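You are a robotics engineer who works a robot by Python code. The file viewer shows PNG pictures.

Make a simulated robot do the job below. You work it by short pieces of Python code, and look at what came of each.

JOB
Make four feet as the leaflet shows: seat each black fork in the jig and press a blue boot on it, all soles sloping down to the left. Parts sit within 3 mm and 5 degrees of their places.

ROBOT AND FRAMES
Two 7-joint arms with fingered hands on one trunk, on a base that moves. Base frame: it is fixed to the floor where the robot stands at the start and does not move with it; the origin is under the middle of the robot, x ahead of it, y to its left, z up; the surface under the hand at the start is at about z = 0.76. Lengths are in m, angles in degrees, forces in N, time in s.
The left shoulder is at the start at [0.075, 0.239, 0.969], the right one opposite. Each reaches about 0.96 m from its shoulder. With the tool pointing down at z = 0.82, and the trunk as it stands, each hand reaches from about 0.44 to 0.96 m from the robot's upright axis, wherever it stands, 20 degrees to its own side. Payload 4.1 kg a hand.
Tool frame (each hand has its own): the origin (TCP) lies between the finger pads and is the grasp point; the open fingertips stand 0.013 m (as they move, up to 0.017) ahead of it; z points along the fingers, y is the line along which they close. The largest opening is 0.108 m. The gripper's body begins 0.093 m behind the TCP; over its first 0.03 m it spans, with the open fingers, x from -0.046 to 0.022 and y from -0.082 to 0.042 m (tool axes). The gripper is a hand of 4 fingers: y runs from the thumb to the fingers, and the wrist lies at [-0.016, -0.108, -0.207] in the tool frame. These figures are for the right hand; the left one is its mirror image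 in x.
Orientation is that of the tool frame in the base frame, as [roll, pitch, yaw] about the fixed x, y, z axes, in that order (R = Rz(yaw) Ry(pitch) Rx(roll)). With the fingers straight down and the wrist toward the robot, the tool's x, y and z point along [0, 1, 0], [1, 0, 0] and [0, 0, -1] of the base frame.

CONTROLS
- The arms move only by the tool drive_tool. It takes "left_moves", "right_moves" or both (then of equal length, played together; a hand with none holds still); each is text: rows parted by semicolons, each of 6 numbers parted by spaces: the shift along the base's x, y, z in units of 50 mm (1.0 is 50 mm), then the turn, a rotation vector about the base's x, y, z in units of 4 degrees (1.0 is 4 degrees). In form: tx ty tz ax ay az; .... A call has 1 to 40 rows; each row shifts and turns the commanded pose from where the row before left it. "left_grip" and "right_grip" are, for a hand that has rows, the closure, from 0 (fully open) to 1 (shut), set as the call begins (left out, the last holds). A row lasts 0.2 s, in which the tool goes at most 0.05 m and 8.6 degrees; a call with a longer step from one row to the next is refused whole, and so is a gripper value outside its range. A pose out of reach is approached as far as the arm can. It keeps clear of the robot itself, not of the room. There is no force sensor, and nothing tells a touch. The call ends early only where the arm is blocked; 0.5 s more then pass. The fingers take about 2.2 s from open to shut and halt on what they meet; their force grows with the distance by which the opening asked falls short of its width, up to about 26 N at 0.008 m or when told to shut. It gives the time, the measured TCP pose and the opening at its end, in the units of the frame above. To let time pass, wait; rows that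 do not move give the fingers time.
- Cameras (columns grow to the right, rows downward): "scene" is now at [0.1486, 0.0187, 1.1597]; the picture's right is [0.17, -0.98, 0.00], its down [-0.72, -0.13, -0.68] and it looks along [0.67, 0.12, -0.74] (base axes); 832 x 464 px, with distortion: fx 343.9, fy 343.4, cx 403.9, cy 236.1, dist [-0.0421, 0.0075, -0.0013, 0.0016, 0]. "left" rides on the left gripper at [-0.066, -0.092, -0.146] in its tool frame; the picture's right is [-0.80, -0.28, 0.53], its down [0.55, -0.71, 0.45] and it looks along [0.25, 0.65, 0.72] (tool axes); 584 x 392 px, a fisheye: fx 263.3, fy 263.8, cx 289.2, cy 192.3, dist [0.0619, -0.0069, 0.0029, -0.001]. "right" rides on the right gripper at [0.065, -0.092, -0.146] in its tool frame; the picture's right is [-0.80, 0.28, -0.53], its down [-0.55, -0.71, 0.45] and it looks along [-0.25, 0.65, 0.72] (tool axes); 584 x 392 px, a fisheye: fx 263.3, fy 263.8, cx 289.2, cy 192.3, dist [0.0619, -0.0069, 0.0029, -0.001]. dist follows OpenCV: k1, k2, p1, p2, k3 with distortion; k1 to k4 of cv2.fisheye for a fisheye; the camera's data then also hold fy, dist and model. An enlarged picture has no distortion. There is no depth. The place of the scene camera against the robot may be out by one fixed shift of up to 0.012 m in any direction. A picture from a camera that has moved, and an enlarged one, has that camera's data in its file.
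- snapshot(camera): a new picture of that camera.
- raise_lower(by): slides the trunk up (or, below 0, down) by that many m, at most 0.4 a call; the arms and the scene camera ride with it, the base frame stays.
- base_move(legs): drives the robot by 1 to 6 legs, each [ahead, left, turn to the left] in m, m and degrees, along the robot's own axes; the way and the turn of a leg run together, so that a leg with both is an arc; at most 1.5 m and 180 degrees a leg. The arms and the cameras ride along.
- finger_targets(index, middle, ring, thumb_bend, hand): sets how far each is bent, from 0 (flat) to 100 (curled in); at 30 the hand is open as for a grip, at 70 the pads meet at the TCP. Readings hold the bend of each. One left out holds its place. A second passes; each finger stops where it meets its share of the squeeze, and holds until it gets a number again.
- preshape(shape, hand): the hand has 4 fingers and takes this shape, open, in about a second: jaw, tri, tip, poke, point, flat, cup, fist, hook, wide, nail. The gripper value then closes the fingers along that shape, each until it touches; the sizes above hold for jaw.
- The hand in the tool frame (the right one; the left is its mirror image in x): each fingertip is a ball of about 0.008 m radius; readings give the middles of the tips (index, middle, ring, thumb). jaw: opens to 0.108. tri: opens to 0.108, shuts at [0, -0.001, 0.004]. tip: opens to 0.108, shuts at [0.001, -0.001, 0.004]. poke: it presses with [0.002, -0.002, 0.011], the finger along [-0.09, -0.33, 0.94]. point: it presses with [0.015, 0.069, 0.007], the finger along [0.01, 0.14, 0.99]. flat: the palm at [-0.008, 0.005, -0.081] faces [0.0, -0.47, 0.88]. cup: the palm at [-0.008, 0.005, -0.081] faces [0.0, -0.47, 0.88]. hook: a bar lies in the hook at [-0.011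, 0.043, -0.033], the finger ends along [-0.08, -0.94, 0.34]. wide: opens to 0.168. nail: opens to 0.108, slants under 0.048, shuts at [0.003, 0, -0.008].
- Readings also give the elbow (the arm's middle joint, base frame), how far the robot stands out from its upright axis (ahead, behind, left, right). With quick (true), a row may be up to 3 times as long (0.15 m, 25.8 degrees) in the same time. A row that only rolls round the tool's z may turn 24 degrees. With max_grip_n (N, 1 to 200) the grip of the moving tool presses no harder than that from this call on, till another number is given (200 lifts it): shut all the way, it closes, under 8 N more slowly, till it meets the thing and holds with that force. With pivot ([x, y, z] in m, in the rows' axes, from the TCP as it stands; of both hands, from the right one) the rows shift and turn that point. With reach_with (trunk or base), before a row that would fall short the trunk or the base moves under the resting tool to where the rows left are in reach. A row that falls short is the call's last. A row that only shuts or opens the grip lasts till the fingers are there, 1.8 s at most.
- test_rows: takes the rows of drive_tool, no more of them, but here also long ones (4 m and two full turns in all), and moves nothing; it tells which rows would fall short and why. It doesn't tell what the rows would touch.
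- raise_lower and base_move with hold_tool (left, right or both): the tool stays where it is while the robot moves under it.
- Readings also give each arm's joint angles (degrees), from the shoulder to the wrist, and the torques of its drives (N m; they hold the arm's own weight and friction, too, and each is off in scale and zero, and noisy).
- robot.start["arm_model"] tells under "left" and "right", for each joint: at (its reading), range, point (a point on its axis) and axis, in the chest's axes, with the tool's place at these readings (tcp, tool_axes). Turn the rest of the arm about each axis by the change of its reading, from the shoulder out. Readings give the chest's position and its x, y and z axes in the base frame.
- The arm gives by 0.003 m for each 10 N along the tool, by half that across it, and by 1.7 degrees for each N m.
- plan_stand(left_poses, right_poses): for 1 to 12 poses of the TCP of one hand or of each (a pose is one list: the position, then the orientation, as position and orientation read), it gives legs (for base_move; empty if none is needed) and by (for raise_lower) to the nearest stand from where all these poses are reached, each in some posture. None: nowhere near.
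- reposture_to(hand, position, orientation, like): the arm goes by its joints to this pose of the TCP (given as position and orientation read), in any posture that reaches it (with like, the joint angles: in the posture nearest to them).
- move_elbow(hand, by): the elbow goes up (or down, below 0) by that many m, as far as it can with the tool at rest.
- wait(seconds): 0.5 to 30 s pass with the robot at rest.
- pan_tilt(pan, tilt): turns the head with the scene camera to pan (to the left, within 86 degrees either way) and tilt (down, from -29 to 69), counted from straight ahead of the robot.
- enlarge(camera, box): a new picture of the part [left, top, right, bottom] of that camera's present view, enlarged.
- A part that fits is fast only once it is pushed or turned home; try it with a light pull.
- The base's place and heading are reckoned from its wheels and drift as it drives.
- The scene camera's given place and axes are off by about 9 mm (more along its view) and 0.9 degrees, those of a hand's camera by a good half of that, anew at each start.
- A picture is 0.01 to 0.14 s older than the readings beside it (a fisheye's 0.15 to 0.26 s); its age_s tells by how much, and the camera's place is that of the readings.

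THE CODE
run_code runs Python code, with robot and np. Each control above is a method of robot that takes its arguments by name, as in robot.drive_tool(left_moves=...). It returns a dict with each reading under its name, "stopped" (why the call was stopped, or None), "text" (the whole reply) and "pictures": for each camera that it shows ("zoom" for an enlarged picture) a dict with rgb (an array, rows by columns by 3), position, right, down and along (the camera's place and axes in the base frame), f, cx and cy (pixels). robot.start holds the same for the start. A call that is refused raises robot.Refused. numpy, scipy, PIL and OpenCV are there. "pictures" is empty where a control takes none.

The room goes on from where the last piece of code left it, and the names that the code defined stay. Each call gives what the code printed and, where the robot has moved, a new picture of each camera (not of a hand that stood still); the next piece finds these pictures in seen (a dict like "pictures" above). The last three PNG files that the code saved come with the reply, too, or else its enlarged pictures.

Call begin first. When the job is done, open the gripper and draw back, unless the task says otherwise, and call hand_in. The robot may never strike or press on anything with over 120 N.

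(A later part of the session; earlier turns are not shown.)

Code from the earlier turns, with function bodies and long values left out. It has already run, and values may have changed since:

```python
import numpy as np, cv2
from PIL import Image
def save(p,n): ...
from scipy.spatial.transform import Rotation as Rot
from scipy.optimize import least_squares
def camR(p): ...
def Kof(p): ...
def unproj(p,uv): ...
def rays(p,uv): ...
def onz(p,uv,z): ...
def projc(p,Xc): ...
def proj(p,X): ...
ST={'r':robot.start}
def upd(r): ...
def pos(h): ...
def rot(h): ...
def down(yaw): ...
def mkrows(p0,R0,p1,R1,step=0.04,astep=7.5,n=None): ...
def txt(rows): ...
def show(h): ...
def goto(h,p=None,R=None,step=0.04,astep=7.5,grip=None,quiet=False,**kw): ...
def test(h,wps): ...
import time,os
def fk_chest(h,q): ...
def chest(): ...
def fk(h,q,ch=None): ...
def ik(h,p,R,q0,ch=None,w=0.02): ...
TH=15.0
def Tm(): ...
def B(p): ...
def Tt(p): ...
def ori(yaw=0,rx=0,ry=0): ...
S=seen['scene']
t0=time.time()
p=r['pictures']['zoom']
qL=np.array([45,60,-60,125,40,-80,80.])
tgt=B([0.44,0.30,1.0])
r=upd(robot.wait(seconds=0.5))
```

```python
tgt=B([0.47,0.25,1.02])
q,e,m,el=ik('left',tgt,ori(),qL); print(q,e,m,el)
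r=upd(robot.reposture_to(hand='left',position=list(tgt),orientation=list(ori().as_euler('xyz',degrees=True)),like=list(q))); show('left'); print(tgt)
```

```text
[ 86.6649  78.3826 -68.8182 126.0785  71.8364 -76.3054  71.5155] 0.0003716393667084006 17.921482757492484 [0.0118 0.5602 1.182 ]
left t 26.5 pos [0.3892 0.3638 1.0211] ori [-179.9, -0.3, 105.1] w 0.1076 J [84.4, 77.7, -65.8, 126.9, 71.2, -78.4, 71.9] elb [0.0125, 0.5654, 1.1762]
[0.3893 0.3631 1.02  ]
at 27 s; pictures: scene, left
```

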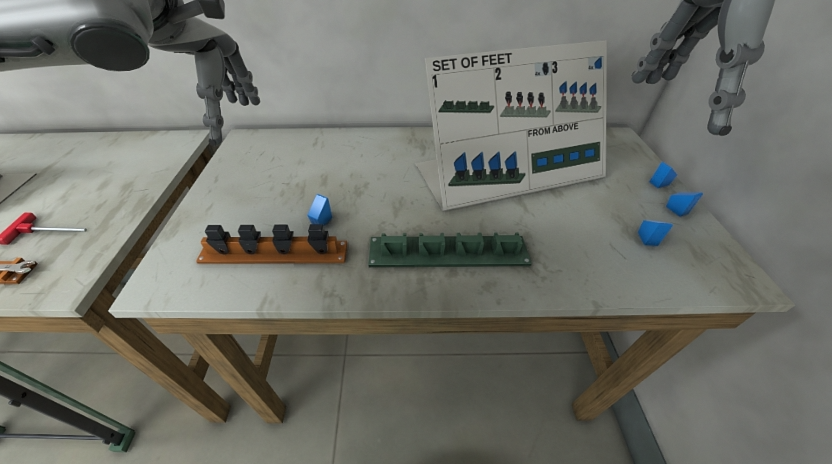

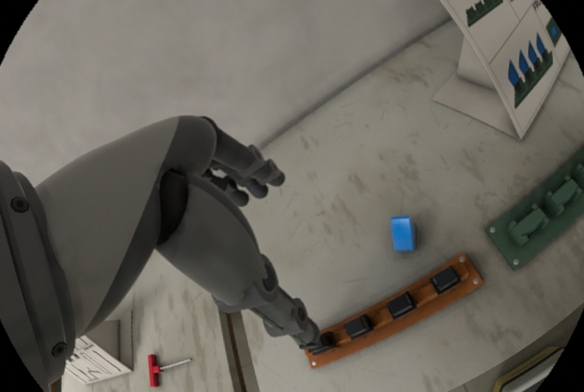

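```python
SZ={'scene':(832,464),'left':(584,392),'right':(584,392)}
def snap(c): return robot.snapshot(camera=c)['pictures'][c]
def zoom_px(c,uv,half=45):
    W,H=SZ[c]; u,v=uv; hw=half; hh=half if c!='scene' else half*464/832
    u=np.clip(u,hw,W-hw); v=np.clip(v,hh,H-hh)
    p=robot.enlarge(camera=c,box=[float(u-hw),float(v-hh),float(u+hw),float(v+hh)])['pictures']['zoom']; p['cam']=c; return p
Lp=seen['left']
print(Tt(onz(Lp,[[493,229],[516,262],[462,259],[477,280],[314,362]],0.772)))
Rp=snap('right'); print(Tt(onz(Rp,[[72,152],[52,172],[173,253],[186,232]],0.772)))
z1=zoom_px('left',(490,255)); z2=zoom_px('scene',(358,248),65);z3=zoom_px('right',(62,160))
```

```text
[[0.4587 0.0601 0.772 ]
 [0.4021 0.0616 0.772 ]
 [0.449  0.1218 0.772 ]
 [0.4129 0.1202 0.772 ]
 [0.415  0.386  0.772 ]]
[[ 0.4557  0.0543  0.772 ]
 [ 0.3994  0.0537  0.772 ]
 [ 0.4063 -0.2219  0.772 ]
 [ 0.4551 -0.2226  0.772 ]]
at 27 s; pictures: 049_zoom.png, 050_zoom.png, 051_zoom.png
```

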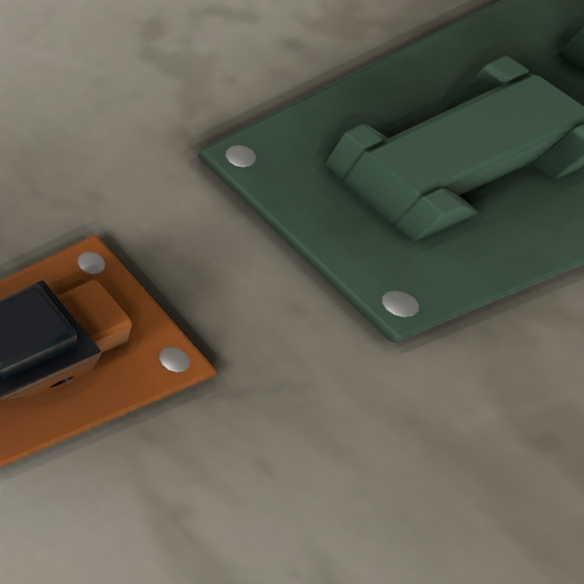

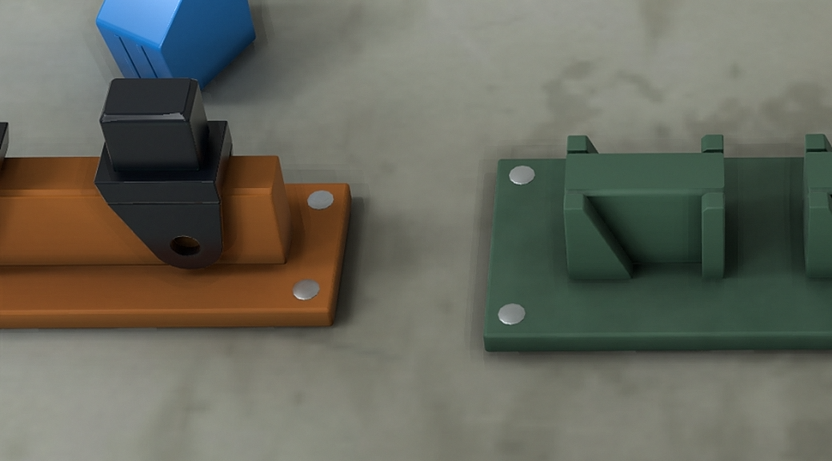

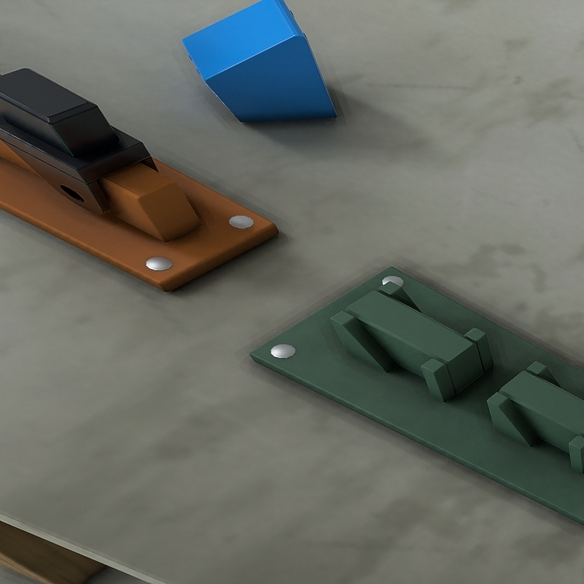

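```python
SCR0={'j_fl':[0.457,0.057,0.772],'j_nl':[0.401,0.057,0.772],'j_nr':[0.403,-0.222,0.772],'j_fr':[0.458,-0.222,0.772],
      'r_fr':[0.449,0.121,0.772],'r_nr':[0.413,0.120,0.772],'r_nl':[0.414,0.386,0.772],'r_fl':[0.450,0.386,0.772]}
SCR={k:B(v) for k,v in SCR0.items()}
def blobs(p,dist):
    im=np.asarray(p['rgb']).astype(np.float32); b=cv2.GaussianBlur(im[...,2],(0,0),0.8); out=[]
    rad=0.004/dist*p['f']
    for th in range(40,150,5):
        cs,_=cv2.findContours((b>th).astype(np.uint8),cv2.RETR_LIST,cv2.CHAIN_APPROX_NONE)
        for c in cs:
            if len(c)<20: continue
            A=cv2.contourArea(c,True)
            if abs(A)<0.25*np.pi*rad**2 or abs(A)>6*np.pi*rad**2: continue
            (x,y),(a1,a2),an=cv2.fitEllipse(c)
            if min(a1,a2)<0.3*max(a1,a2) or not(5<x<b.shape[1]-5 and 5<y<b.shape[0]-5): continue
            if b[int(y),int(x)]<=th: continue
            q=c[:,0,:]-[x,y]; t=np.radians(an); u=q@[np.cos(t),np.sin(t)]/(a1/2); v=q@[-np.sin(t),np.cos(t)]/(a2/2)
            res=np.std(np.hypot(u,v))*(a1+a2)/4
            m=np.zeros(b.shape,np.uint8); cv2.ellipse(m,((x,y),(a1*1.35,a2*1.35),an),1,2)
            ring=np.median(im[m>0],0); 
            sat=(ring.max()-ring.min())/ring.max()
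            if res<0.5 and sat>0.22 and ring[2]<ring.max()-8 and th>ring[2]+12: out.append((x,y,th,res,a1,a2))
    g=[]
    for o in out:
        for gg in g:
            if np.hypot(gg[0][0]-o[0],gg[0][1]-o[1])<rad: gg.append(o); break
        else: g.append([o])
    return [np.array(gg[min(1,len(gg)-1)]) for gg in g if len(gg)>=2]
for z in (z1,z2,z3): print(np.array(blobs(z,np.linalg.norm(z['position']-SCR['j_fl']))))
CAL=[]
def calib_capture(c,groups=(('j_fl','j_nl'),('j_nr','j_fr'),('r_fr','r_nr'),('r_nl','r_fl'))):
    s=snap(c); rec={'cam':c,'snap':s,'z':[], 'st':{k:v for k,v in ST['r'].items() if k not in('pictures','text','arm_model')}}
    for g in groups:
        X=np.mean([SCR[k] for k in g],0); uv=proj(s,X)[0]; W,H=SZ[c]
        if not(25<uv[0]<W-25 and 25<uv[1]<H-25): continue
        uvs=proj(s,[SCR[k] for k in g]); half=max(40 if c!='scene' else 60,np.abs(uvs-uv).max()+22)
        try: z=zoom_px(c,uv,half)
        except robot.Refused as e: print(e); continue
        rec['z'].append((g,z))
    CAL.append(rec); return rec
def detect(rec,corr=None,tol=0.014):
    obs={}
    for g,z in rec['z']:
        zz=corr(z) if corr else z
        X=np.mean([SCR[k] for k in g],0); bl=blobs(z,np.linalg.norm(z['position']-X))
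        for k in g:
            best=None
            for b in bl:
                P=onz(zz,b[:2],SCR[k][2])[0]; d=np.linalg.norm(P-SCR[k])
                if d<tol and (best is None or d<best[0]): best=(d,b)
            if best: obs[k]=unproj(z,best[1][:2])[0]
    rec['obs']=obs; return obs
rec=calib_capture('left'); print(detect(rec).keys())
```

```text
[[ 90.5046 262.053   45.       0.3132  21.6776  28.4836]
 [173.7638 359.4188  55.       0.2985  23.9637  32.1383]
 [399.6372 303.8169  80.       0.3632  23.9477  37.6438]
 [239.9627 155.9942  80.       0.3503  21.0834  29.5772]]
[[320.0342 199.0215  50.       0.336   19.3153  26.8424]
 [305.5686 289.3149  60.       0.3279  19.9314  27.4686]
 [521.1125 174.5916  85.       0.3106  18.7095  25.5885]
 [510.7646 313.6504  90.       0.2948  20.6142  26.8987]]
[[241.1842 221.2633  55.       0.3501  13.1192  24.7192]
 [157.6803 263.5417  65.       0.3108  13.3538  26.3702]
 [281.8875 350.6521  90.       0.3237  13.5987  24.6168]]
dict_keys(['j_fl', 'j_nl', 'r_fr', 'r_nr', 'r_nl'])
at 27 s; pictures: 053_zoom.png, 054_zoom.png, 055_zoom.png
```

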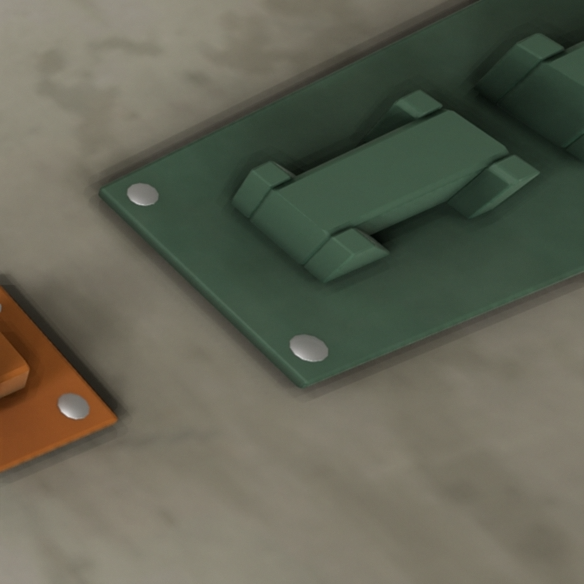

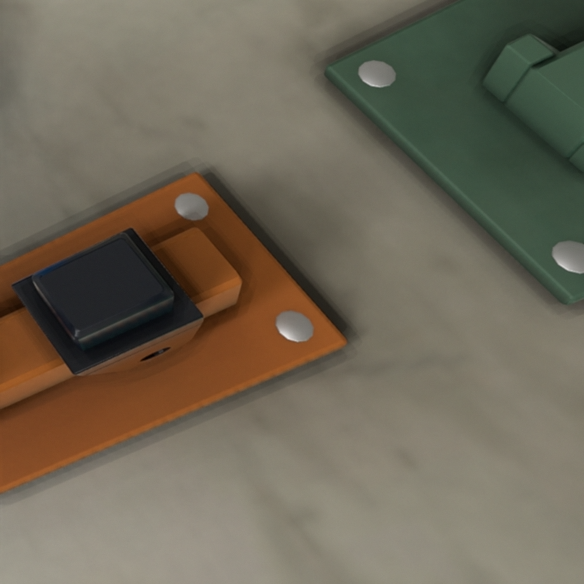

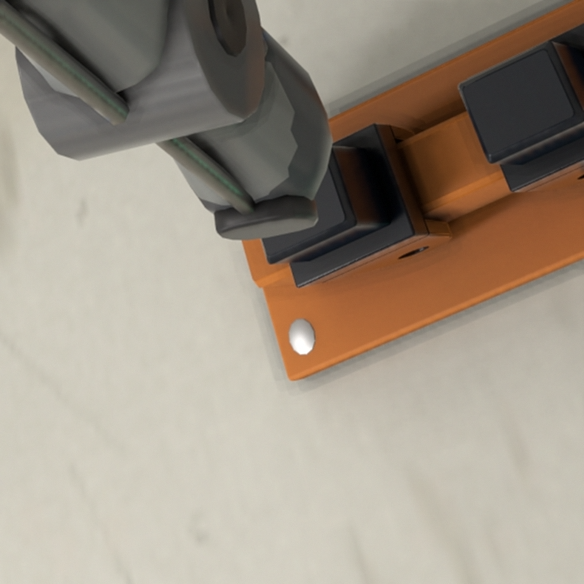

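```python
def visit(h,poses):
    for p,o in poses:
        t=test(h,[(B(p),ori(*o))])
        if not t.startswith('every'): print('skip',p,o,t[:200]); continue
        goto(h,B(p),ori(*o),quiet=True); upd(robot.wait(seconds=0.6))
        rec=calib_capture(h); ob=detect(rec)
        print(p,o,'err',(Tt(pos(h))-p)*1000,(rot(h)*ori(*o).inv()).as_rotvec(degrees=True).round(2),ST['r'][h+'_joint angles'],list(ob))
visit('left',[([0.46,0.15,0.95],(0,0,0)),([0.44,0.05,0.93],(-25,0,0)),([0.45,0.0,0.98],(-10,15,0)),([0.47,0.15,0.93],(20,0,0))])
```

```text
[0.46, 0.15, 0.95] (0, 0, 0) err [-0.408 -0.352 -1.2  ] [-0.32  0.02  0.1 ] [82.6, 63.9, -71.3, 130.2, 59.6, -83.1, 87.4] ['j_fl', 'j_nl', 'r_fr', 'r_nr', 'r_nl']
[0.44, 0.05, 0.93] (-25, 0, 0) err [ 1.2752 -0.007  -0.9   ] [-0.02 -0.1  -0.  ] [83.1, 55.2, -72.8, 128.8, 58.3, -72.5, 72.4] ['j_fl', 'j_nl', 'j_nr', 'j_fr', 'r_nr']
[0.45, 0.0, 0.98] (-10, 15, 0) err [0.9874 0.0786 0.7   ] [ 0.11  0.24 -0.09] [98.4, 39.0, -76.4, 117.4, 67.4, -96.0, 83.1] ['j_nr', 'r_fr', 'r_nr']
[0.47, 0.15, 0.93] (20, 0, 0) err [0.2158 1.046  1.9   ] [ 0.06 -0.08  0.  ] [85.7, 58.4, -76.1, 127.4, 59.6, -94.6, 107.1] ['j_fl', 'j_nl', 'r_fr', 'r_nr', 'r_nl']
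at 34 s; pictures: scene, left, 081_zoom.png, 082_zoom.png, 083_zoom.png
```

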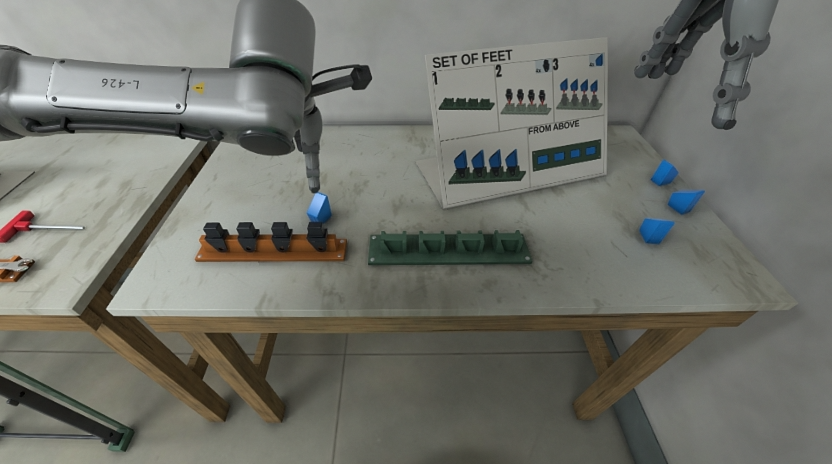

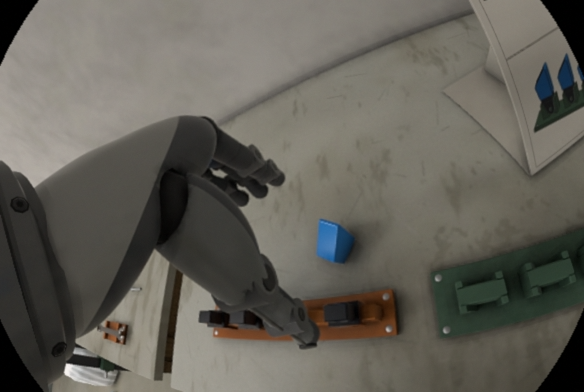

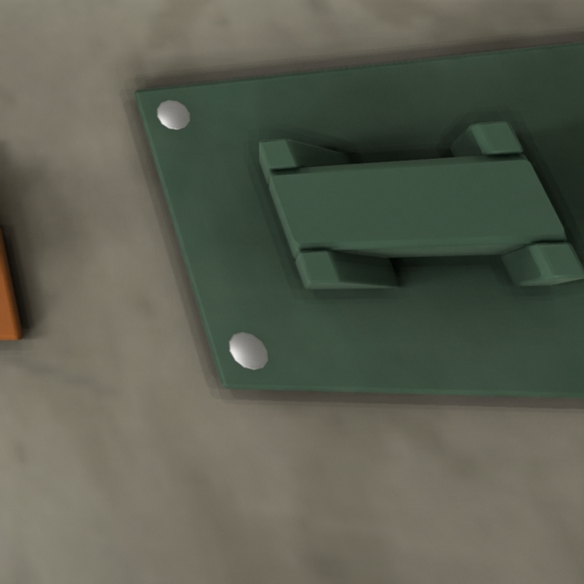

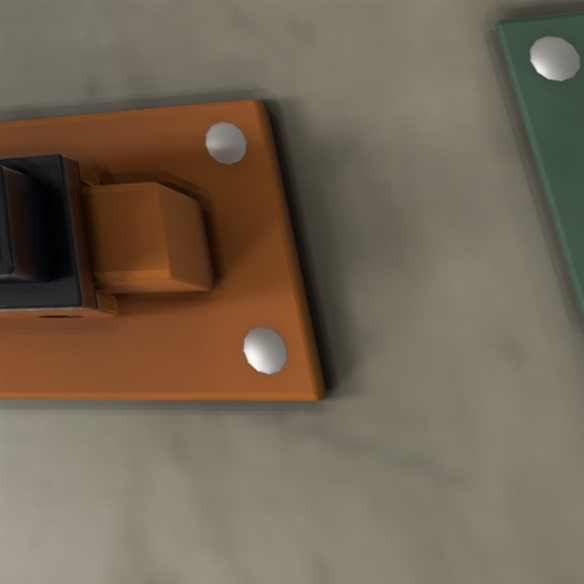

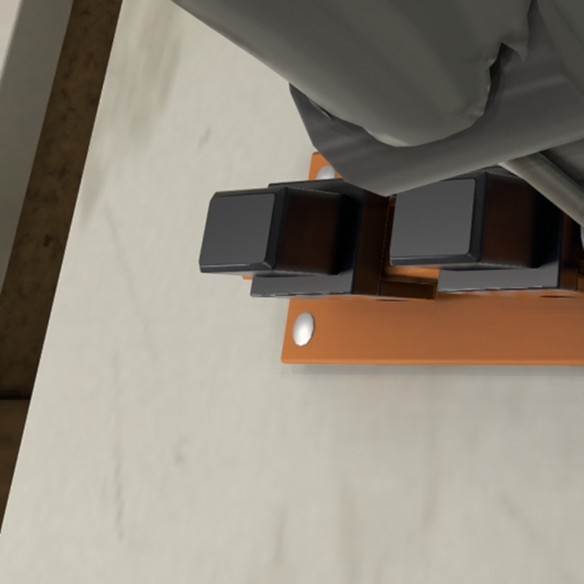

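```python
visit('left',[([0.48,0.10,0.96],(0,0,-20)),([0.50,0.28,0.93],(-30,0,-15)),([0.46,0.3,0.95],(0,-15,0)),([0.45,0.38,0.93],(10,10,10)),([0.47,0.36,0.98],(0,0,0))])
```

```text
[0.48, 0.1, 0.96] (0, 0, -20) err [-1.0279 -0.89   -1.6   ] [-0.05 -0.22 -0.2 ] [83.6, 57.2, -80.6, 133.7, 31.8, -87.4, 100.2] ['j_fl', 'j_nl']
[0.5, 0.28, 0.93] (-30, 0, -15) err [ 3.8313 -2.3401 -3.3   ] [-0.14 -0.    0.14] [79.6, 85.9, -86.9, 125.3, 47.5, -35.6, 51.8] ['j_fl', 'j_nl', 'r_nr']
[0.46, 0.3, 0.95] (0, -15, 0) err [-5.2058  1.3592  2.6   ] [ 0.   0.  -0.3] [83.6, 92.1, -83.1, 129.0, 70.1, -47.2, 72.2] ['j_fl', 'j_nl', 'r_nr', 'r_nl']
[0.45, 0.38, 0.93] (10, 10, 10) err [ 2.6946 -3.0207 -1.1   ] [0.26 0.02 0.19] [90.2, 85.2, -89.6, 124.5, 68.0, -75.2, 69.1] ['r_nl', 'r_fl']
[0.47, 0.36, 0.98] (0, 0, 0) err [-1.8118  2.1644 -0.1   ] [-0.1  -0.03  0.  ] [89.4, 92.1, -84.0, 124.8, 71.8, -59.6, 61.2] ['r_nr', 'r_nl', 'r_fl']
at 45 s; pictures: scene, left, 107_zoom.png, 112_zoom.png, 113_zoom.png
```

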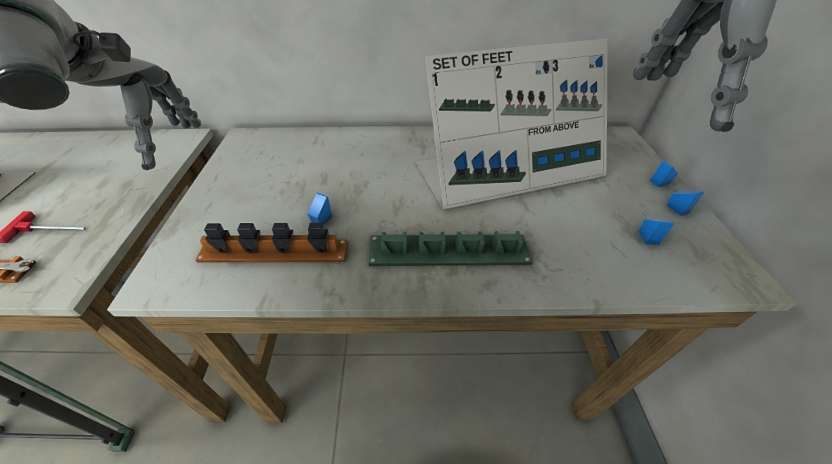

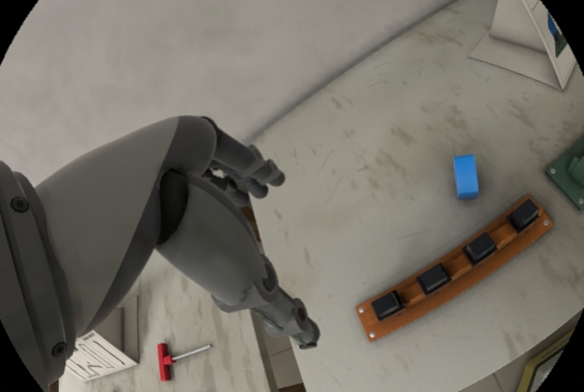

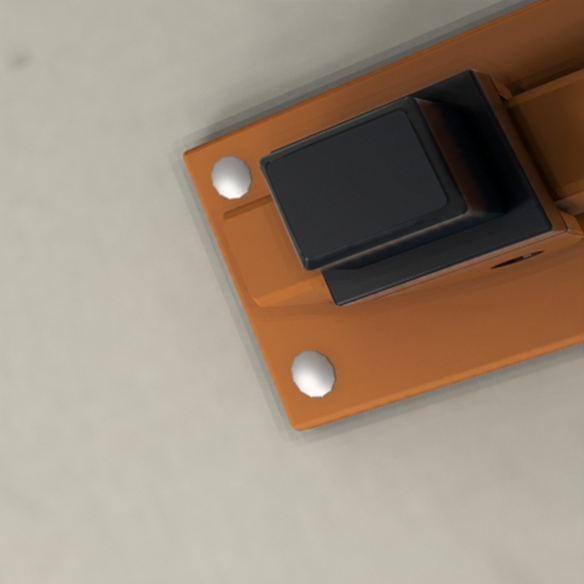

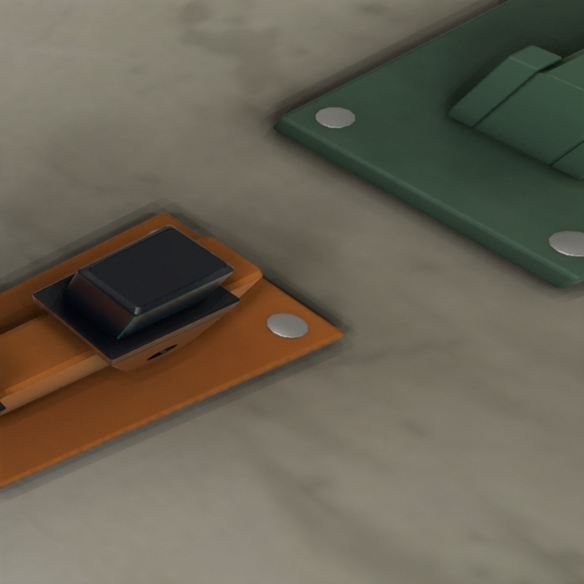

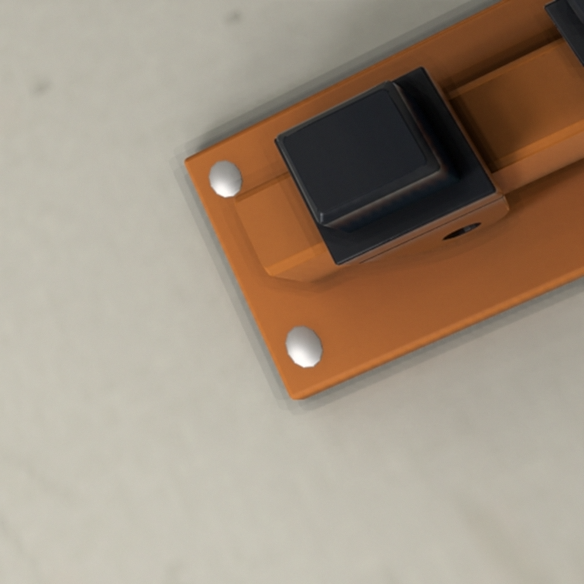

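```python
CMD={}
def resync(h): CMD[h]=(pos(h),rot(h))
resync('left'); resync('right')
def goto(h,p=None,R=None,step=0.04,astep=7.5,grip=None,quiet=False,hold=0,**kw):
    p0,R0=CMD[h]; p=p0 if p is None else np.asarray(p,float); R=R0 if R is None else R
    rows=mkrows(p0,R0,p,R,step,astep)+[np.zeros(6)]*hold
    while rows:
        a={h+'_moves':txt(rows[:40])}; rows=rows[40:]
        if grip is not None: a[h+'_grip']=grip
        r=upd(robot.drive_tool(**a,**kw))
        if r.get('stopped'): print(r['text']); resync(h); break
    else: CMD[h]=(p,R)
    if not quiet: show(h)
    return r
def test(h,wps):
    p0,R0=CMD[h]; rows=[]
    for p,R in wps:
        rows+=mkrows(p0,R0,p,R,n=1); p0,R0=np.asarray(p,float),R
    r=robot.test_rows(**{h+'_moves':txt(rows)}); return r['text']
def show(h):
    r=ST['r']; e=(rot(h)*ori().inv()); e=(Tm().inv()*e*Tm()).as_euler('xyz',degrees=True)
    print(h,'t',r['t'],'T',Tt(pos(h)),'rxyz',e.round(2),'err',(Tt(pos(h)-CMD[h][0])*1000).round(1),'w',r[h+'_width'],'J',r[h+'_joint angles'],'elbT',Tt(r[h+'_elbow']).round(2))
visit('right',[([0.44,-0.18,1.0],(0,0,0)),([0.44,-0.24,0.93],(25,0,0)),([0.44,-0.08,0.93],(0,0,0)),([0.45,0.03,0.95],(20,0,0)),([0.44,-0.1,0.97],(-15,-15,0)),([0.44,-0.22,0.96],(0,15,0)),([0.45,-0.15,0.95],(10,0,-15)),([0.43,-0.30,0.93],(10,0,8))])
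show('right')
```

```text
[0.44, -0.18, 1.0] (0, 0, 0) err [ 0.6069 -0.0733  3.6   ] [-0.15  0.17 -0.3 ] [86.3, 68.0, -58.6, 110.4, -106.2, 84.8, -118.3] ['j_fl', 'j_nl', 'j_nr', 'j_fr', 'r_fr', 'r_nr']
[0.44, -0.24, 0.93] (25, 0, 0) err [-1.3267 -0.2224 -0.1   ] [-0.01 -0.14 -0.1 ] [69.6, 78.9, -56.9, 109.2, -96.8, 60.5, -155.5] ['j_nl', 'j_nr', 'j_fr', 'r_fr', 'r_nr']
[0.44, -0.08, 0.93] (0, 0, 0) err [-0.2452  0.6803  3.7   ] [0.17 0.15 0.1 ] [85.0, 52.2, -62.9, 110.7, -116.9, 87.6, -105.1] ['j_fl', 'j_nl', 'j_nr', 'r_fr', 'r_nr']
[0.45, 0.03, 0.95] (20, 0, 0) err [-1.2457 -1.1636  0.6   ] [ 0.02  0.14 -0.1 ] [88.8, 40.7, -62.8, 100.0, -113.8, 79.6, -121.6] ['j_fl', 'j_nl', 'r_fr', 'r_nr', 'r_nl']
[0.44, -0.1, 0.97] (-15, -15, 0) err [-1.1904  0.5387  2.1   ] [0.28 0.06 0.09] [100.0, 46.4, -74.6, 105.2, -113.8, 104.0, -95.7] ['j_fl', 'j_nl', 'j_nr', 'j_fr']
[0.44, -0.22, 0.96] (0, 15, 0) err [-0.4799 -1.6073  0.4   ] [-0. -0.  0.] [76.8, 81.0, -62.1, 112.2, -99.5, 60.2, -120.9] ['j_fl', 'j_nl', 'j_nr', 'j_fr', 'r_fr', 'r_nr']
[0.45, -0.15, 0.95] (10, 0, -15) err [-2.4789 -1.1783 -1.2   ] [-0.06  0.06  0.23] [83.7, 68.4, -66.0, 122.9, -126.2, 71.6, -110.9] ['j_nl', 'j_nr', 'r_fr', 'r_nr']
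[0.43, -0.3, 0.93] (10, 0, 8) err [ 0.9543 -1.0989  1.1   ] [ 0.18 -0.11  0.29] [76.6, 84.2, -67.3, 105.7, -92.5, 64.4, -148.1] ['j_fl', 'j_nl', 'j_nr', 'j_fr', 'r_fr', 'r_nr']
right t 62.3 T [ 0.431  -0.3011  0.9311] rxyz [ 1.51  7.7  10.4 ] err [ 1.  -1.1  1.1] w 0.1077 J [76.6, 84.2, -67.3, 105.7, -92.5, 64.4, -148.1] elbT [ 0.11 -0.57  1.16]
at 62 s; pictures: scene, right, 167_zoom.png, 168_zoom.png, 169_zoom.png
```

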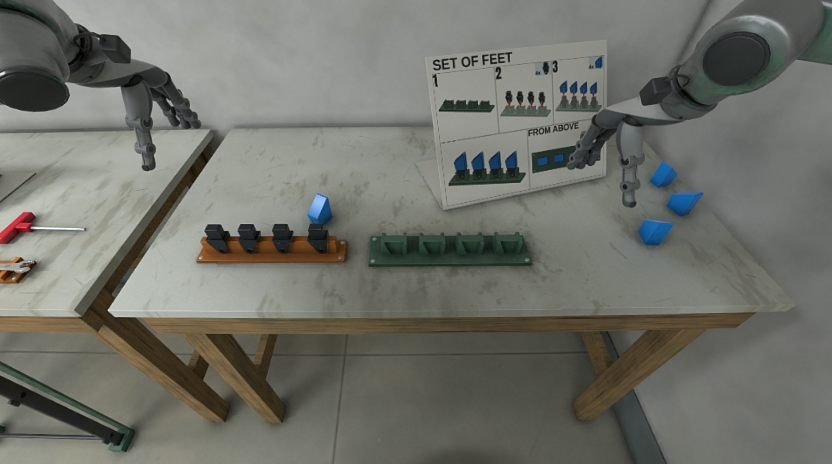

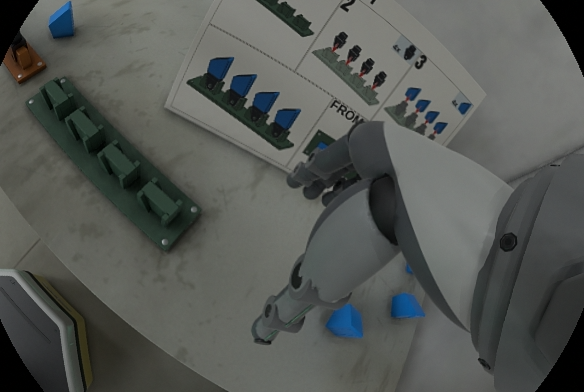

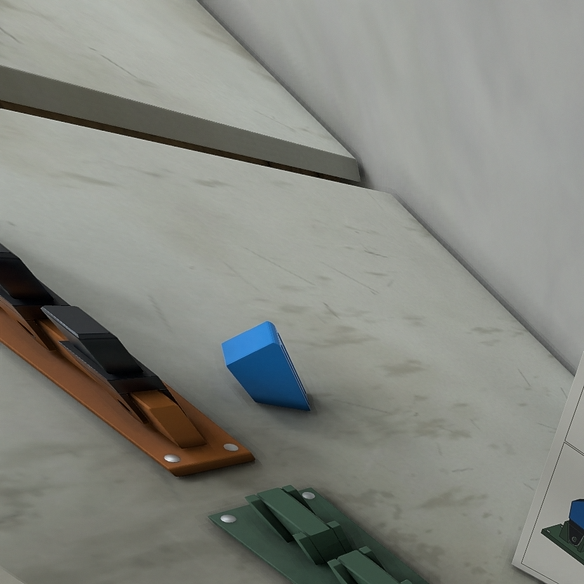

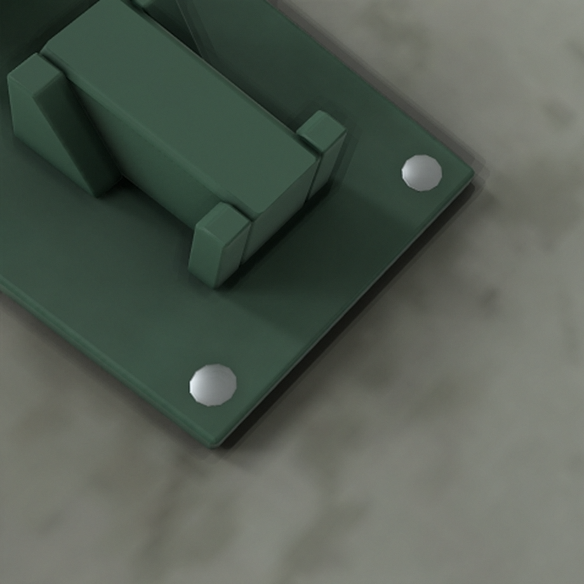

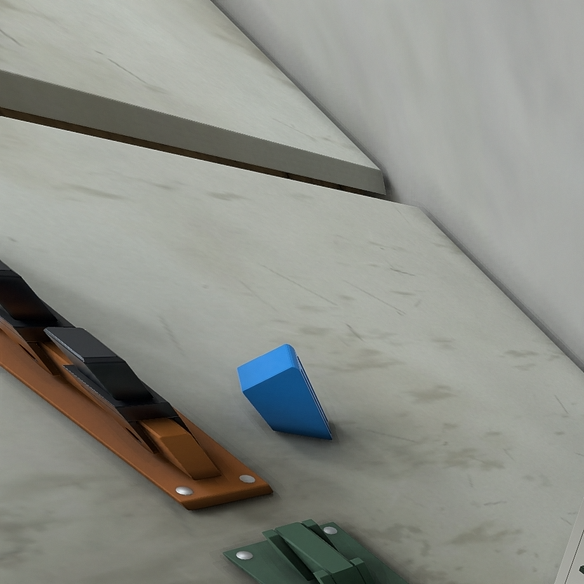

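```python
rec=calib_capture('scene'); print(list(detect(rec,tol=0.035)))
DEL={c:np.zeros(6) for c in ('left','right','scene')}
def corr(p,c=None,d=None):
    c=c or p['cam']; d=DEL[c] if d is None else d
    R=camR(p); U,_,V=np.linalg.svd(R); R=U@V
    R2=R@Rot.from_rotvec(d[:3]).as_matrix(); q=dict(p); q['position']=np.asarray(p['position'])+R@d[3:]
    q['right'],q['down'],q['along']=R2.T; return q
keys=list(SCR)
def BA(recs,sp=0.0006,sr=np.radians(0.08),so=0.0006,verbose=True):
    cams=['left','right','scene']; n=len(recs)
    def unpack(x): return {c:x[6*i:6*i+6] for i,c in enumerate(cams)}, x[18:42].reshape(8,3), x[42:].reshape(n,6)
    def f(x):
        D,P,E=unpack(x); out=[]
        for rec,e in zip(recs,E):
            q=corr(rec['snap'],rec['cam'],D[rec['cam']]+e); R=camR(q)
            for k,d in rec['obs'].items():
                v=(P[keys.index(k)]-q['position'])@R; v/=np.linalg.norm(v); out.append((v-d)/so)
        out+= [np.r_[D[c][:3]/0.012,D[c][3:]/(0.012 if c=='scene' else 0.005)] for c in cams]
        out.append((E/np.r_[[sr]*3,[sp]*3]).ravel())
        out.append((P[:4,2]-P[:4,2].mean())/0.0003); out.append((P[4:,2]-P[4:,2].mean())/0.0003)
        return np.concatenate(out)
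    x0=np.r_[np.concatenate([DEL[c] for c in cams]),np.array([SCR[k] for k in keys]).ravel(),np.zeros(6*n)]
    s=least_squares(f,x0,loss='soft_l1',f_scale=2,x_scale=0.001); D,P,E=unpack(s.x)
    sd=np.sqrt(np.diag(np.linalg.inv(s.jac.T@s.jac)))
    if verbose:
        for i,c in enumerate(cams): print(c,np.degrees(D[c][:3]),D[c][3:]*1000,'sd',np.degrees(sd[6*i:6*i+3]).round(2),(sd[6*i+3:6*i+6]*1000).round(1))
        for k,p,s_ in zip(keys,P,sd[18:42].reshape(8,3)): print(k,Tt(p),(s_*1000).round(1))
        i=0
        for rec,e in zip(recs,E):
            m=len(rec['obs']); print(rec['cam'],np.degrees(e[:3]).round(2),(e[3:]*1000).round(1),np.linalg.norm(s.fun[i:i+3*m].reshape(m,3),axis=1).round(1)); i+=3*m
    return D,P,E
D,P,E=BA(CAL)
```

```text
['j_fl', 'j_nl', 'j_nr', 'j_fr', 'r_fr', 'r_nr', 'r_nl', 'r_fl']
left [-0.2302 -0.1031 -0.3424] [1.4118 1.3007 1.6236] sd [0.14 0.12 0.1 ] [1.1 1.2 1. ]
right [-0.2459  0.2267  0.4842] [ 2.7486 -1.4778 -4.5349] sd [0.13 0.14 0.09] [1.2 1.1 1.2]
scene [45.5152  1.327   0.0716] [-18.0296 477.8896 167.0728] sd [0.96 0.6  0.24] [7.  8.4 7.7]
j_fl [0.4604 0.0617 0.769 ] [0.8 0.8 1.1]
j_nl [0.4043 0.0613 0.7692] [0.8 0.8 1.1]
j_nr [ 0.4062 -0.2227  0.7694] [0.9 0.8 1.1]
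j_fr [ 0.4623 -0.2225  0.7689] [0.9 0.9 1.1]
r_fr [0.45   0.1224 0.7697] [0.8 0.8 1.1]
r_nr [0.4137 0.1222 0.7696] [0.8 0.8 1.1]
r_nl [0.412  0.3859 0.7701] [0.9 0.9 1.1]
r_fl [0.448  0.3866 0.7693] [0.9 1.  1.2]
left [-0.02 -0.09 -0.13] [-0.2 -0.1  0.5] [0.8 0.4 0.4 0.5 0.8]
left [-0.01 -0.01  0.05] [-0.2  0.3  0.1] [0.3 0.4 0.3 0.8 0.4]
left [ 0.01 -0.01  0.01] [-0.2 -0.1  0.1] [0.2 0.2 0.5 0.5 0.4]
left [0.04 0.02 0.06] [ 0.1  0.1 -0. ] [0.5 0.1 0.4]
left [-0.05  0.02  0.02] [ 0.1  0.6 -0.2] [0.2 0.2 0.1 0.4 0.1]
left [ 0.03 -0.01 -0.02] [ 0.1 -0.3  0.3] [0.2 0.4]
left [ 0.01 -0.01 -0.04] [-0.  -0.4 -0. ] [0.5 0.1 0.5]
left [0.   0.04 0.02] [ 0.1 -0.1 -0.3] [0.3 0.2 1.  0.3]
left [ 0.01  0.   -0.01] [ 0.1 -0.1  0.1] [0.6 0.5]
left [-0.02  0.05  0.01] [ 0.1  0.2 -0.6] [0.5 0.6 0.8]
right [-0.07  0.01  0.03] [-0.   0.4 -0. ] [0.4 0.3 0.3 0.2 0.4 0.3]
right [0.03 0.02 0.04] [ 0.7 -0.1 -0.3] [0.5 0.2 0.7 0.7 0.6]
right [ 0.02 -0.03  0.  ] [-0.5  0.1  0.6] [0.5 0.  0.5 0.4 0.2]
right [ 0.02 -0.03 -0.02] [-0.3 -0.2 -0.2] [0.2 0.3 0.7 0.7 0.4]
right [ 0.05 -0.04  0.01] [-0.  -0.7 -0.9] [0.4 0.3 0.5 0.1]
right [-0.02 -0.02 -0.04] [ 0.   0.3 -0.2] [0.6 0.2 0.3 0.5 0.3 0.3]
right [-0.    0.07 -0.05] [0.6 0.2 0.4] [1.7 0.4 1.3 4.6]
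right [-0.03  0.02  0.04] [-0.3 -0.1  0.5] [0.9 1.  0.6 0.3 1.  0.8]
scene [0.02 0.01 0.  ] [-0.   0.1  0.1] [13.8  4.5  5.2 44.7 10.7 11.8 19.1 19.4]
at 62 s; pictures: 173_zoom.png, 174_zoom.png, 175_zoom.png
```

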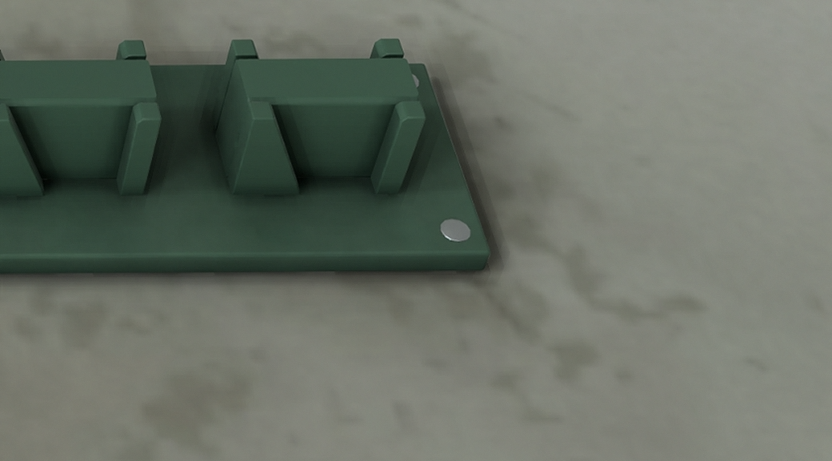

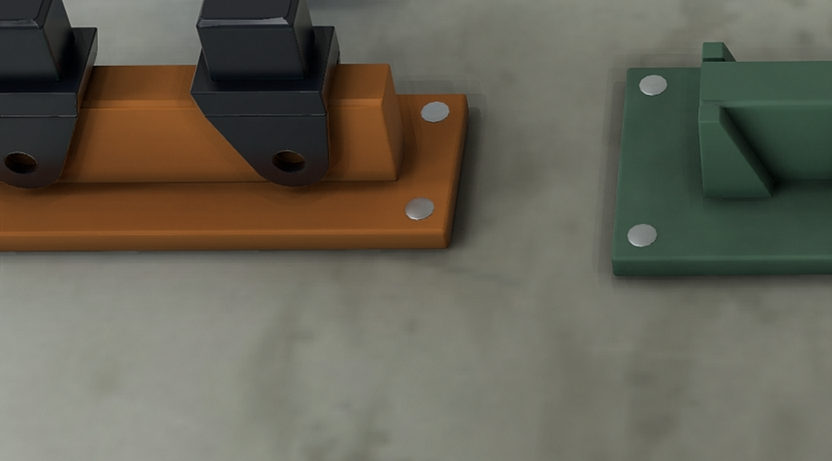

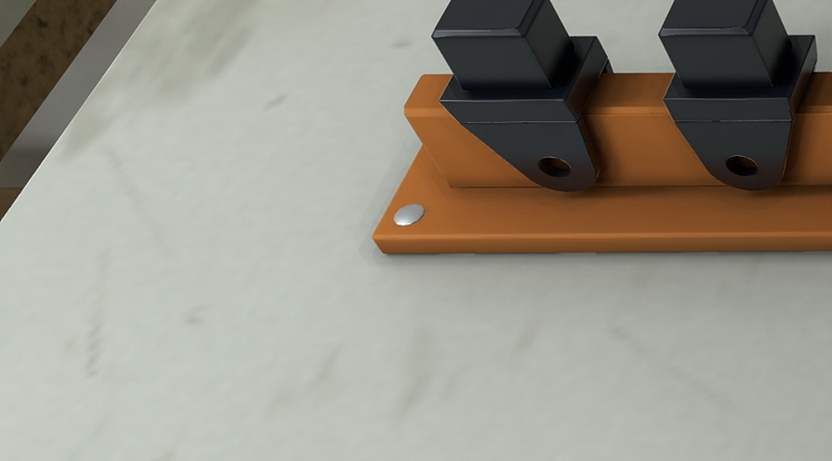

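```python
D,P,E=BA(CAL[:-1],verbose=False)
DEL.update({c:D[c] for c in ('left','right')})
for k,p in zip(keys,P): SCR[k]=p
def shifted(z):
    q=dict(z); q['position']=z['position']-B([0.025,0,0]); return q
print(list(detect(CAL[-1],corr=shifted,tol=0.015)))
for rec in CAL[:-1]: detect(rec,corr=corr,tol=0.003)
D,P,E=BA(CAL,sp=0.0004,sr=np.radians(0.06),so=0.0004)
DEL.update(D)
for k,p in zip(keys,P): SCR[k]=p
for rec,e in zip(CAL,E): rec['e']=e
```

```text
['j_fl', 'j_nl', 'j_nr', 'r_fr', 'r_nr', 'r_nl']
left [-0.1401 -0.0705 -0.3619] [1.3946 1.8949 1.6283] sd [0.11 0.09 0.07] [0.8 0.9 0.7]
right [-0.281   0.3168  0.4548] [ 2.0601 -1.5771 -4.7793] sd [0.1  0.11 0.07] [0.8 0.8 0.9]
scene [-0.4993 -0.1583 -0.0407] [-2.3905 15.0203  2.998 ] sd [0.37 0.14 0.09] [1.7 4.2 1.2]
j_fl [0.4602 0.0616 0.769 ] [0.6 0.6 0.8]
j_nl [0.4042 0.0612 0.7691] [0.6 0.6 0.8]
j_nr [ 0.4059 -0.2228  0.7692] [0.7 0.6 0.8]
j_fr [ 0.462  -0.2224  0.7691] [0.7 0.6 0.8]
r_fr [0.45   0.1223 0.7692] [0.6 0.6 0.8]
r_nr [0.4137 0.1222 0.7692] [0.6 0.6 0.8]
r_nl [0.4121 0.3861 0.7693] [0.7 0.7 0.9]
r_fl [0.4481 0.3863 0.7692] [0.7 0.7 0.9]
left [-0.02 -0.11 -0.15] [-0.2 -0.   0.4] [0.8 0.6 0.8 0.8 1. ]
left [-0.02 -0.02  0.05] [-0.2  0.2  0. ] [0.2 0.6 0.4 1.  0.4]
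left [ 0.   -0.02  0.01] [-0.  -0.1  0.3] [0.1 0.4 0.4 0.5 0.4]
left [0.03 0.03 0.05] [0.2 0.1 0.1] [0.5 0.  0.5]
left [-0.06  0.02  0.02] [ 0.1  0.6 -0.2] [0.3 0.3 0.3 0.3 0. ]
left [ 0.03  0.   -0.03] [ 0.2 -0.3  0.2] [0.3 0.5]
left [ 0.03 -0.02 -0.05] [-0.2 -0.4 -0.1] [0.6 0.3 0.6]
left [0.   0.04 0.03] [-0.  -0.1 -0.4] [0.2 0.4 1.1 0.5]
left [ 0.03  0.   -0.01] [ 0.  -0.2  0.1] [0.3 0.2]
left [-0.02  0.05  0.03] [ 0.1  0.2 -0.4] [0.5 0.1 0.2]
right [-0.08  0.01  0.03] [-0.1  0.3 -0. ] [0.3 0.2 0.4 0.2 0.4 0.2]
right [0.04 0.02 0.04] [ 0.7 -0.1 -0.4] [0.2 0.3 0.3 0.5 0.7]
right [ 0.02 -0.03  0.01] [-0.5  0.2  0.9] [0.4 0.1 0.9 0.7 0.5]
right [ 0.02 -0.02 -0.02] [-0.1 -0.2 -0.1] [0.4 0.2 0.8 0.9 0.4]
right [ 0.06 -0.04  0.01] [-0.  -0.6 -0.7] [0.4 0.6 0.3 0.3]
right [-0.03 -0.02 -0.04] [-0.   0.2 -0.2] [0.9 0.2 0.4 0.5 0.1 0.6]
right [-0.    0.07 -0.08] [0.5 0.2 0.3] [2.  0.7 1.5 7.3]
right [-0.03  0.02  0.06] [-0.3 -0.1  0.4] [0.7 1.1 0.2 0.5 1.1 1.2]
scene [-0. -0. -0.] [-0.  0.  0.] [0.2 0.2 0.  0.3 0.3 0. ]
at 62 s; pictures: none, as the robot has not moved
```

```python
v=(SCR['j_fl']+SCR['j_nl']-SCR['j_fr']-SCR['j_nr']); TH=np.degrees(np.arctan2(v[1],v[0]))-90; print(TH)
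JC=Tt(np.mean([SCR[k] for k in keys[:4]],0)); RC=Tt(np.mean([SCR[k] for k in keys[4:]],0)); print(JC,RC)
def cz(rec,i): return corr(rec['z'][i][1],rec['cam'],DEL[rec['cam']]+rec['e'])
def tri(obs):
    A=np.zeros((3,3)); b=np.zeros(3); L=[]
    for p,uv in obs:
        d=rays(p,uv)[0]; M=np.eye(3)-np.outer(d,d); A+=M; b+=M@p['position']; L.append((M,p['position']))
    X=np.linalg.solve(A,b); return Tt(X), np.round([np.linalg.norm(M@(X-o))*1000 for M,o in L],2)
a=cz(CAL[4],0); s2=corr(z2)
for u1,u2 in (((272,175),(568,154)),((522,157),(723,153)),((562,236),(724,188)),((297,247),(566,187))):
    X,e=tri([(a,u1),(s2,u2)]); print((X-[JC[0],JC[1],0])*1000,e)
def ortho(p,o,u,v,ur,vr,s=10,grid=5,gain=1.0,gamma=1.0):
    # plane in T frame: o + a*u + b*v ; a along columns, b along rows (mm)
    aa=np.arange(ur[0]*s,ur[1]*s)/s; bb=np.arange(vr[0]*s,vr[1]*s)/s; A,Bb=np.meshgrid(aa,bb)
    P=np.asarray(o)+A[...,None]*np.asarray(u)/1000+Bb[...,None]*np.asarray(v)/1000
    uv=proj(p,B(P.reshape(-1,3))).reshape(*A.shape,2).astype(np.float32)
    im=cv2.remap(np.asarray(p['rgb']).astype(np.uint8),uv[...,0],uv[...,1],cv2.INTER_CUBIC)
    im=(np.clip(im/255*gain,0,1)**gamma*255).astype(np.uint8)
    if grid:
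        ov=im.copy()
        for g in range(int(np.ceil(ur[0]/grid))*grid,int(ur[1]),grid):
            x=int((g-ur[0])*s); cv2.line(ov,(x,0),(x,im.shape[0]),(255,255,0),1)
        for g in range(int(np.ceil(vr[0]/grid))*grid,int(vr[1]),grid):
            y=int((g-vr[0])*s); cv2.line(ov,(0,y),(im.shape[1],y),(255,255,0),1)
        im=cv2.addWeighted(ov,0.25,im,0.75,0)
        for g in range(int(np.ceil(ur[0]/10))*10,int(ur[1]),10): cv2.putText(im,str(g),(int((g-ur[0])*s)+1,12),0,0.4,(255,0,0),1)
        for g in range(int(np.ceil(vr[0]/10))*10,int(vr[1]),10): cv2.putText(im,str(g),(0,int((g-vr[0])*s)-1),0,0.4,(255,0,0),1)
    return im
def out(im,n): Image.fromarray(im).save(n)
for i,rec in enumerate(CAL): print(i,rec['cam'],Tt(rec['snap']['position']),[g for g,z in rec['z']])
```

```text
15.353596838806212
[ 0.4326 -0.0833  0.7691] [0.4325 0.2516 0.7692]
[  7.318  125.3708 799.3116] [0.17 0.17]
[  7.7924  80.1737 798.7329] [0.29 0.29]
[ -7.4062  80.2179 799.8268] [0.44 0.44]
[ -7.9426 125.4635 801.3558] [0.37 0.37]
0 left [0.379  0.1802 1.1663] [('j_fl', 'j_nl'), ('r_fr', 'r_nr'), ('r_nl', 'r_fl')]
1 left [0.3695 0.082  1.0966] [('j_fl', 'j_nl'), ('r_fr', 'r_nr'), ('r_nl', 'r_fl')]
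2 left [0.3291 0.0283 1.0762] [('j_fl', 'j_nl'), ('j_nr', 'j_fr'), ('r_fr', 'r_nr')]
3 left [ 0.3485 -0.0874  1.1102] [('j_fl', 'j_nl'), ('j_nr', 'j_fr'), ('r_fr', 'r_nr')]
4 left [0.4066 0.0558 1.0789] [('j_fl', 'j_nl'), ('r_fr', 'r_nr'), ('r_nl', 'r_fl')]
5 left [0.3426 0.0319 1.0644] [('j_fl', 'j_nl')]
6 left [0.3582 0.2648 1.0388] [('j_fl', 'j_nl'), ('r_fr', 'r_nr')]
7 left [0.3657 0.2736 1.1104] [('j_fl', 'j_nl'), ('r_fr', 'r_nr'), ('r_nl', 'r_fl')]
8 left [0.3986 0.2694 1.072 ] [('r_nl', 'r_fl')]
9 left [0.3791 0.2955 1.1264] [('r_fr', 'r_nr'), ('r_nl', 'r_fl')]
10 right [ 0.3481 -0.1159  1.1506] [('j_fl', 'j_nl'), ('j_nr', 'j_fr'), ('r_fr', 'r_nr')]
11 right [ 0.3248 -0.2221  1.0761] [('j_fl', 'j_nl'), ('j_nr', 'j_fr'), ('r_fr', 'r_nr')]
12 right [ 0.3463 -0.0175  1.0814] [('j_fl', 'j_nl'), ('j_nr', 'j_fr'), ('r_fr', 'r_nr')]
13 right [0.3407 0.0566 1.0968] [('j_fl', 'j_nl'), ('r_fr', 'r_nr'), ('r_nl', 'r_fl')]
14 right [0.3652 0.0183 1.091 ] [('j_fl', 'j_nl'), ('j_nr', 'j_fr')]
15 right [ 0.3458 -0.198   1.1181] [('j_fl', 'j_nl'), ('j_nr', 'j_fr'), ('r_fr', 'r_nr')]
16 right [ 0.31   -0.1038  1.0637] [('j_fl', 'j_nl'), ('j_nr', 'j_fr'), ('r_fr', 'r_nr')]
17 right [ 0.3468 -0.2562  1.0913] [('j_fl', 'j_nl'), ('j_nr', 'j_fr'), ('r_fr', 'r_nr')]
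18 scene [0.005  0.0014 1.2642] [('j_fl', 'j_nl'), ('j_nr', 'j_fr'), ('r_fr', 'r_nr'), ('r_nl', 'r_fl')]
at 62 s; pictures: none, as the robot has not moved
```

```python
X0=0.4326; YJ=JC[1]; ZP=0.768
im1=ortho(a,[X0,YJ,0.800],[0,-1,0],[-1,0,0],(-135,-70),(-20,20),s=12,gain=1.8)
out(im1,'a.png')
im2=ortho(s2,[X0-0.0145,YJ,0.800],[0,-1,0],[0,0,-1],(-135,-70),(-15,42),s=12,gain=1.8); out(im2,'b.png')
zf=cz(CAL[4],1); zf0=cz(CAL[0],1)
for u0,u1 in (((131,229),(227,121)),((202,316),(216,181)),((78,373),(95,180)),((124,234),(194,79)),((166,293),(190,113)),((76,333),(102,117))):
    X,e=tri([(zf0,u0),(s2,u1)]); print((X-[X0,RC[1],0.8])*1000,e)
im3=ortho(s2,[X0-0.0135,RC[1],0.800],[0,-1,0],[0,0,-1],(55,125),(-45,36),s=10,gain=1.5,gamma=0.6); out(im3,'c.png')
```

```text
[  11.9523 -110.8119    9.1144] [0.16 0.16]
[ -12.0594 -111.0916    8.9787] [0.3 0.3]
[-12.7705 -77.9623  10.7735] [0.26 0.26]
[   7.4478 -105.9918   30.5589] [0.24 0.24]
[  -7.1238 -106.1117   30.7509] [0.95 0.95]
[ -7.3236 -82.7428  30.2589] [0.17 0.17]
at 62 s; pictures: a.png, b.png, c.png
```

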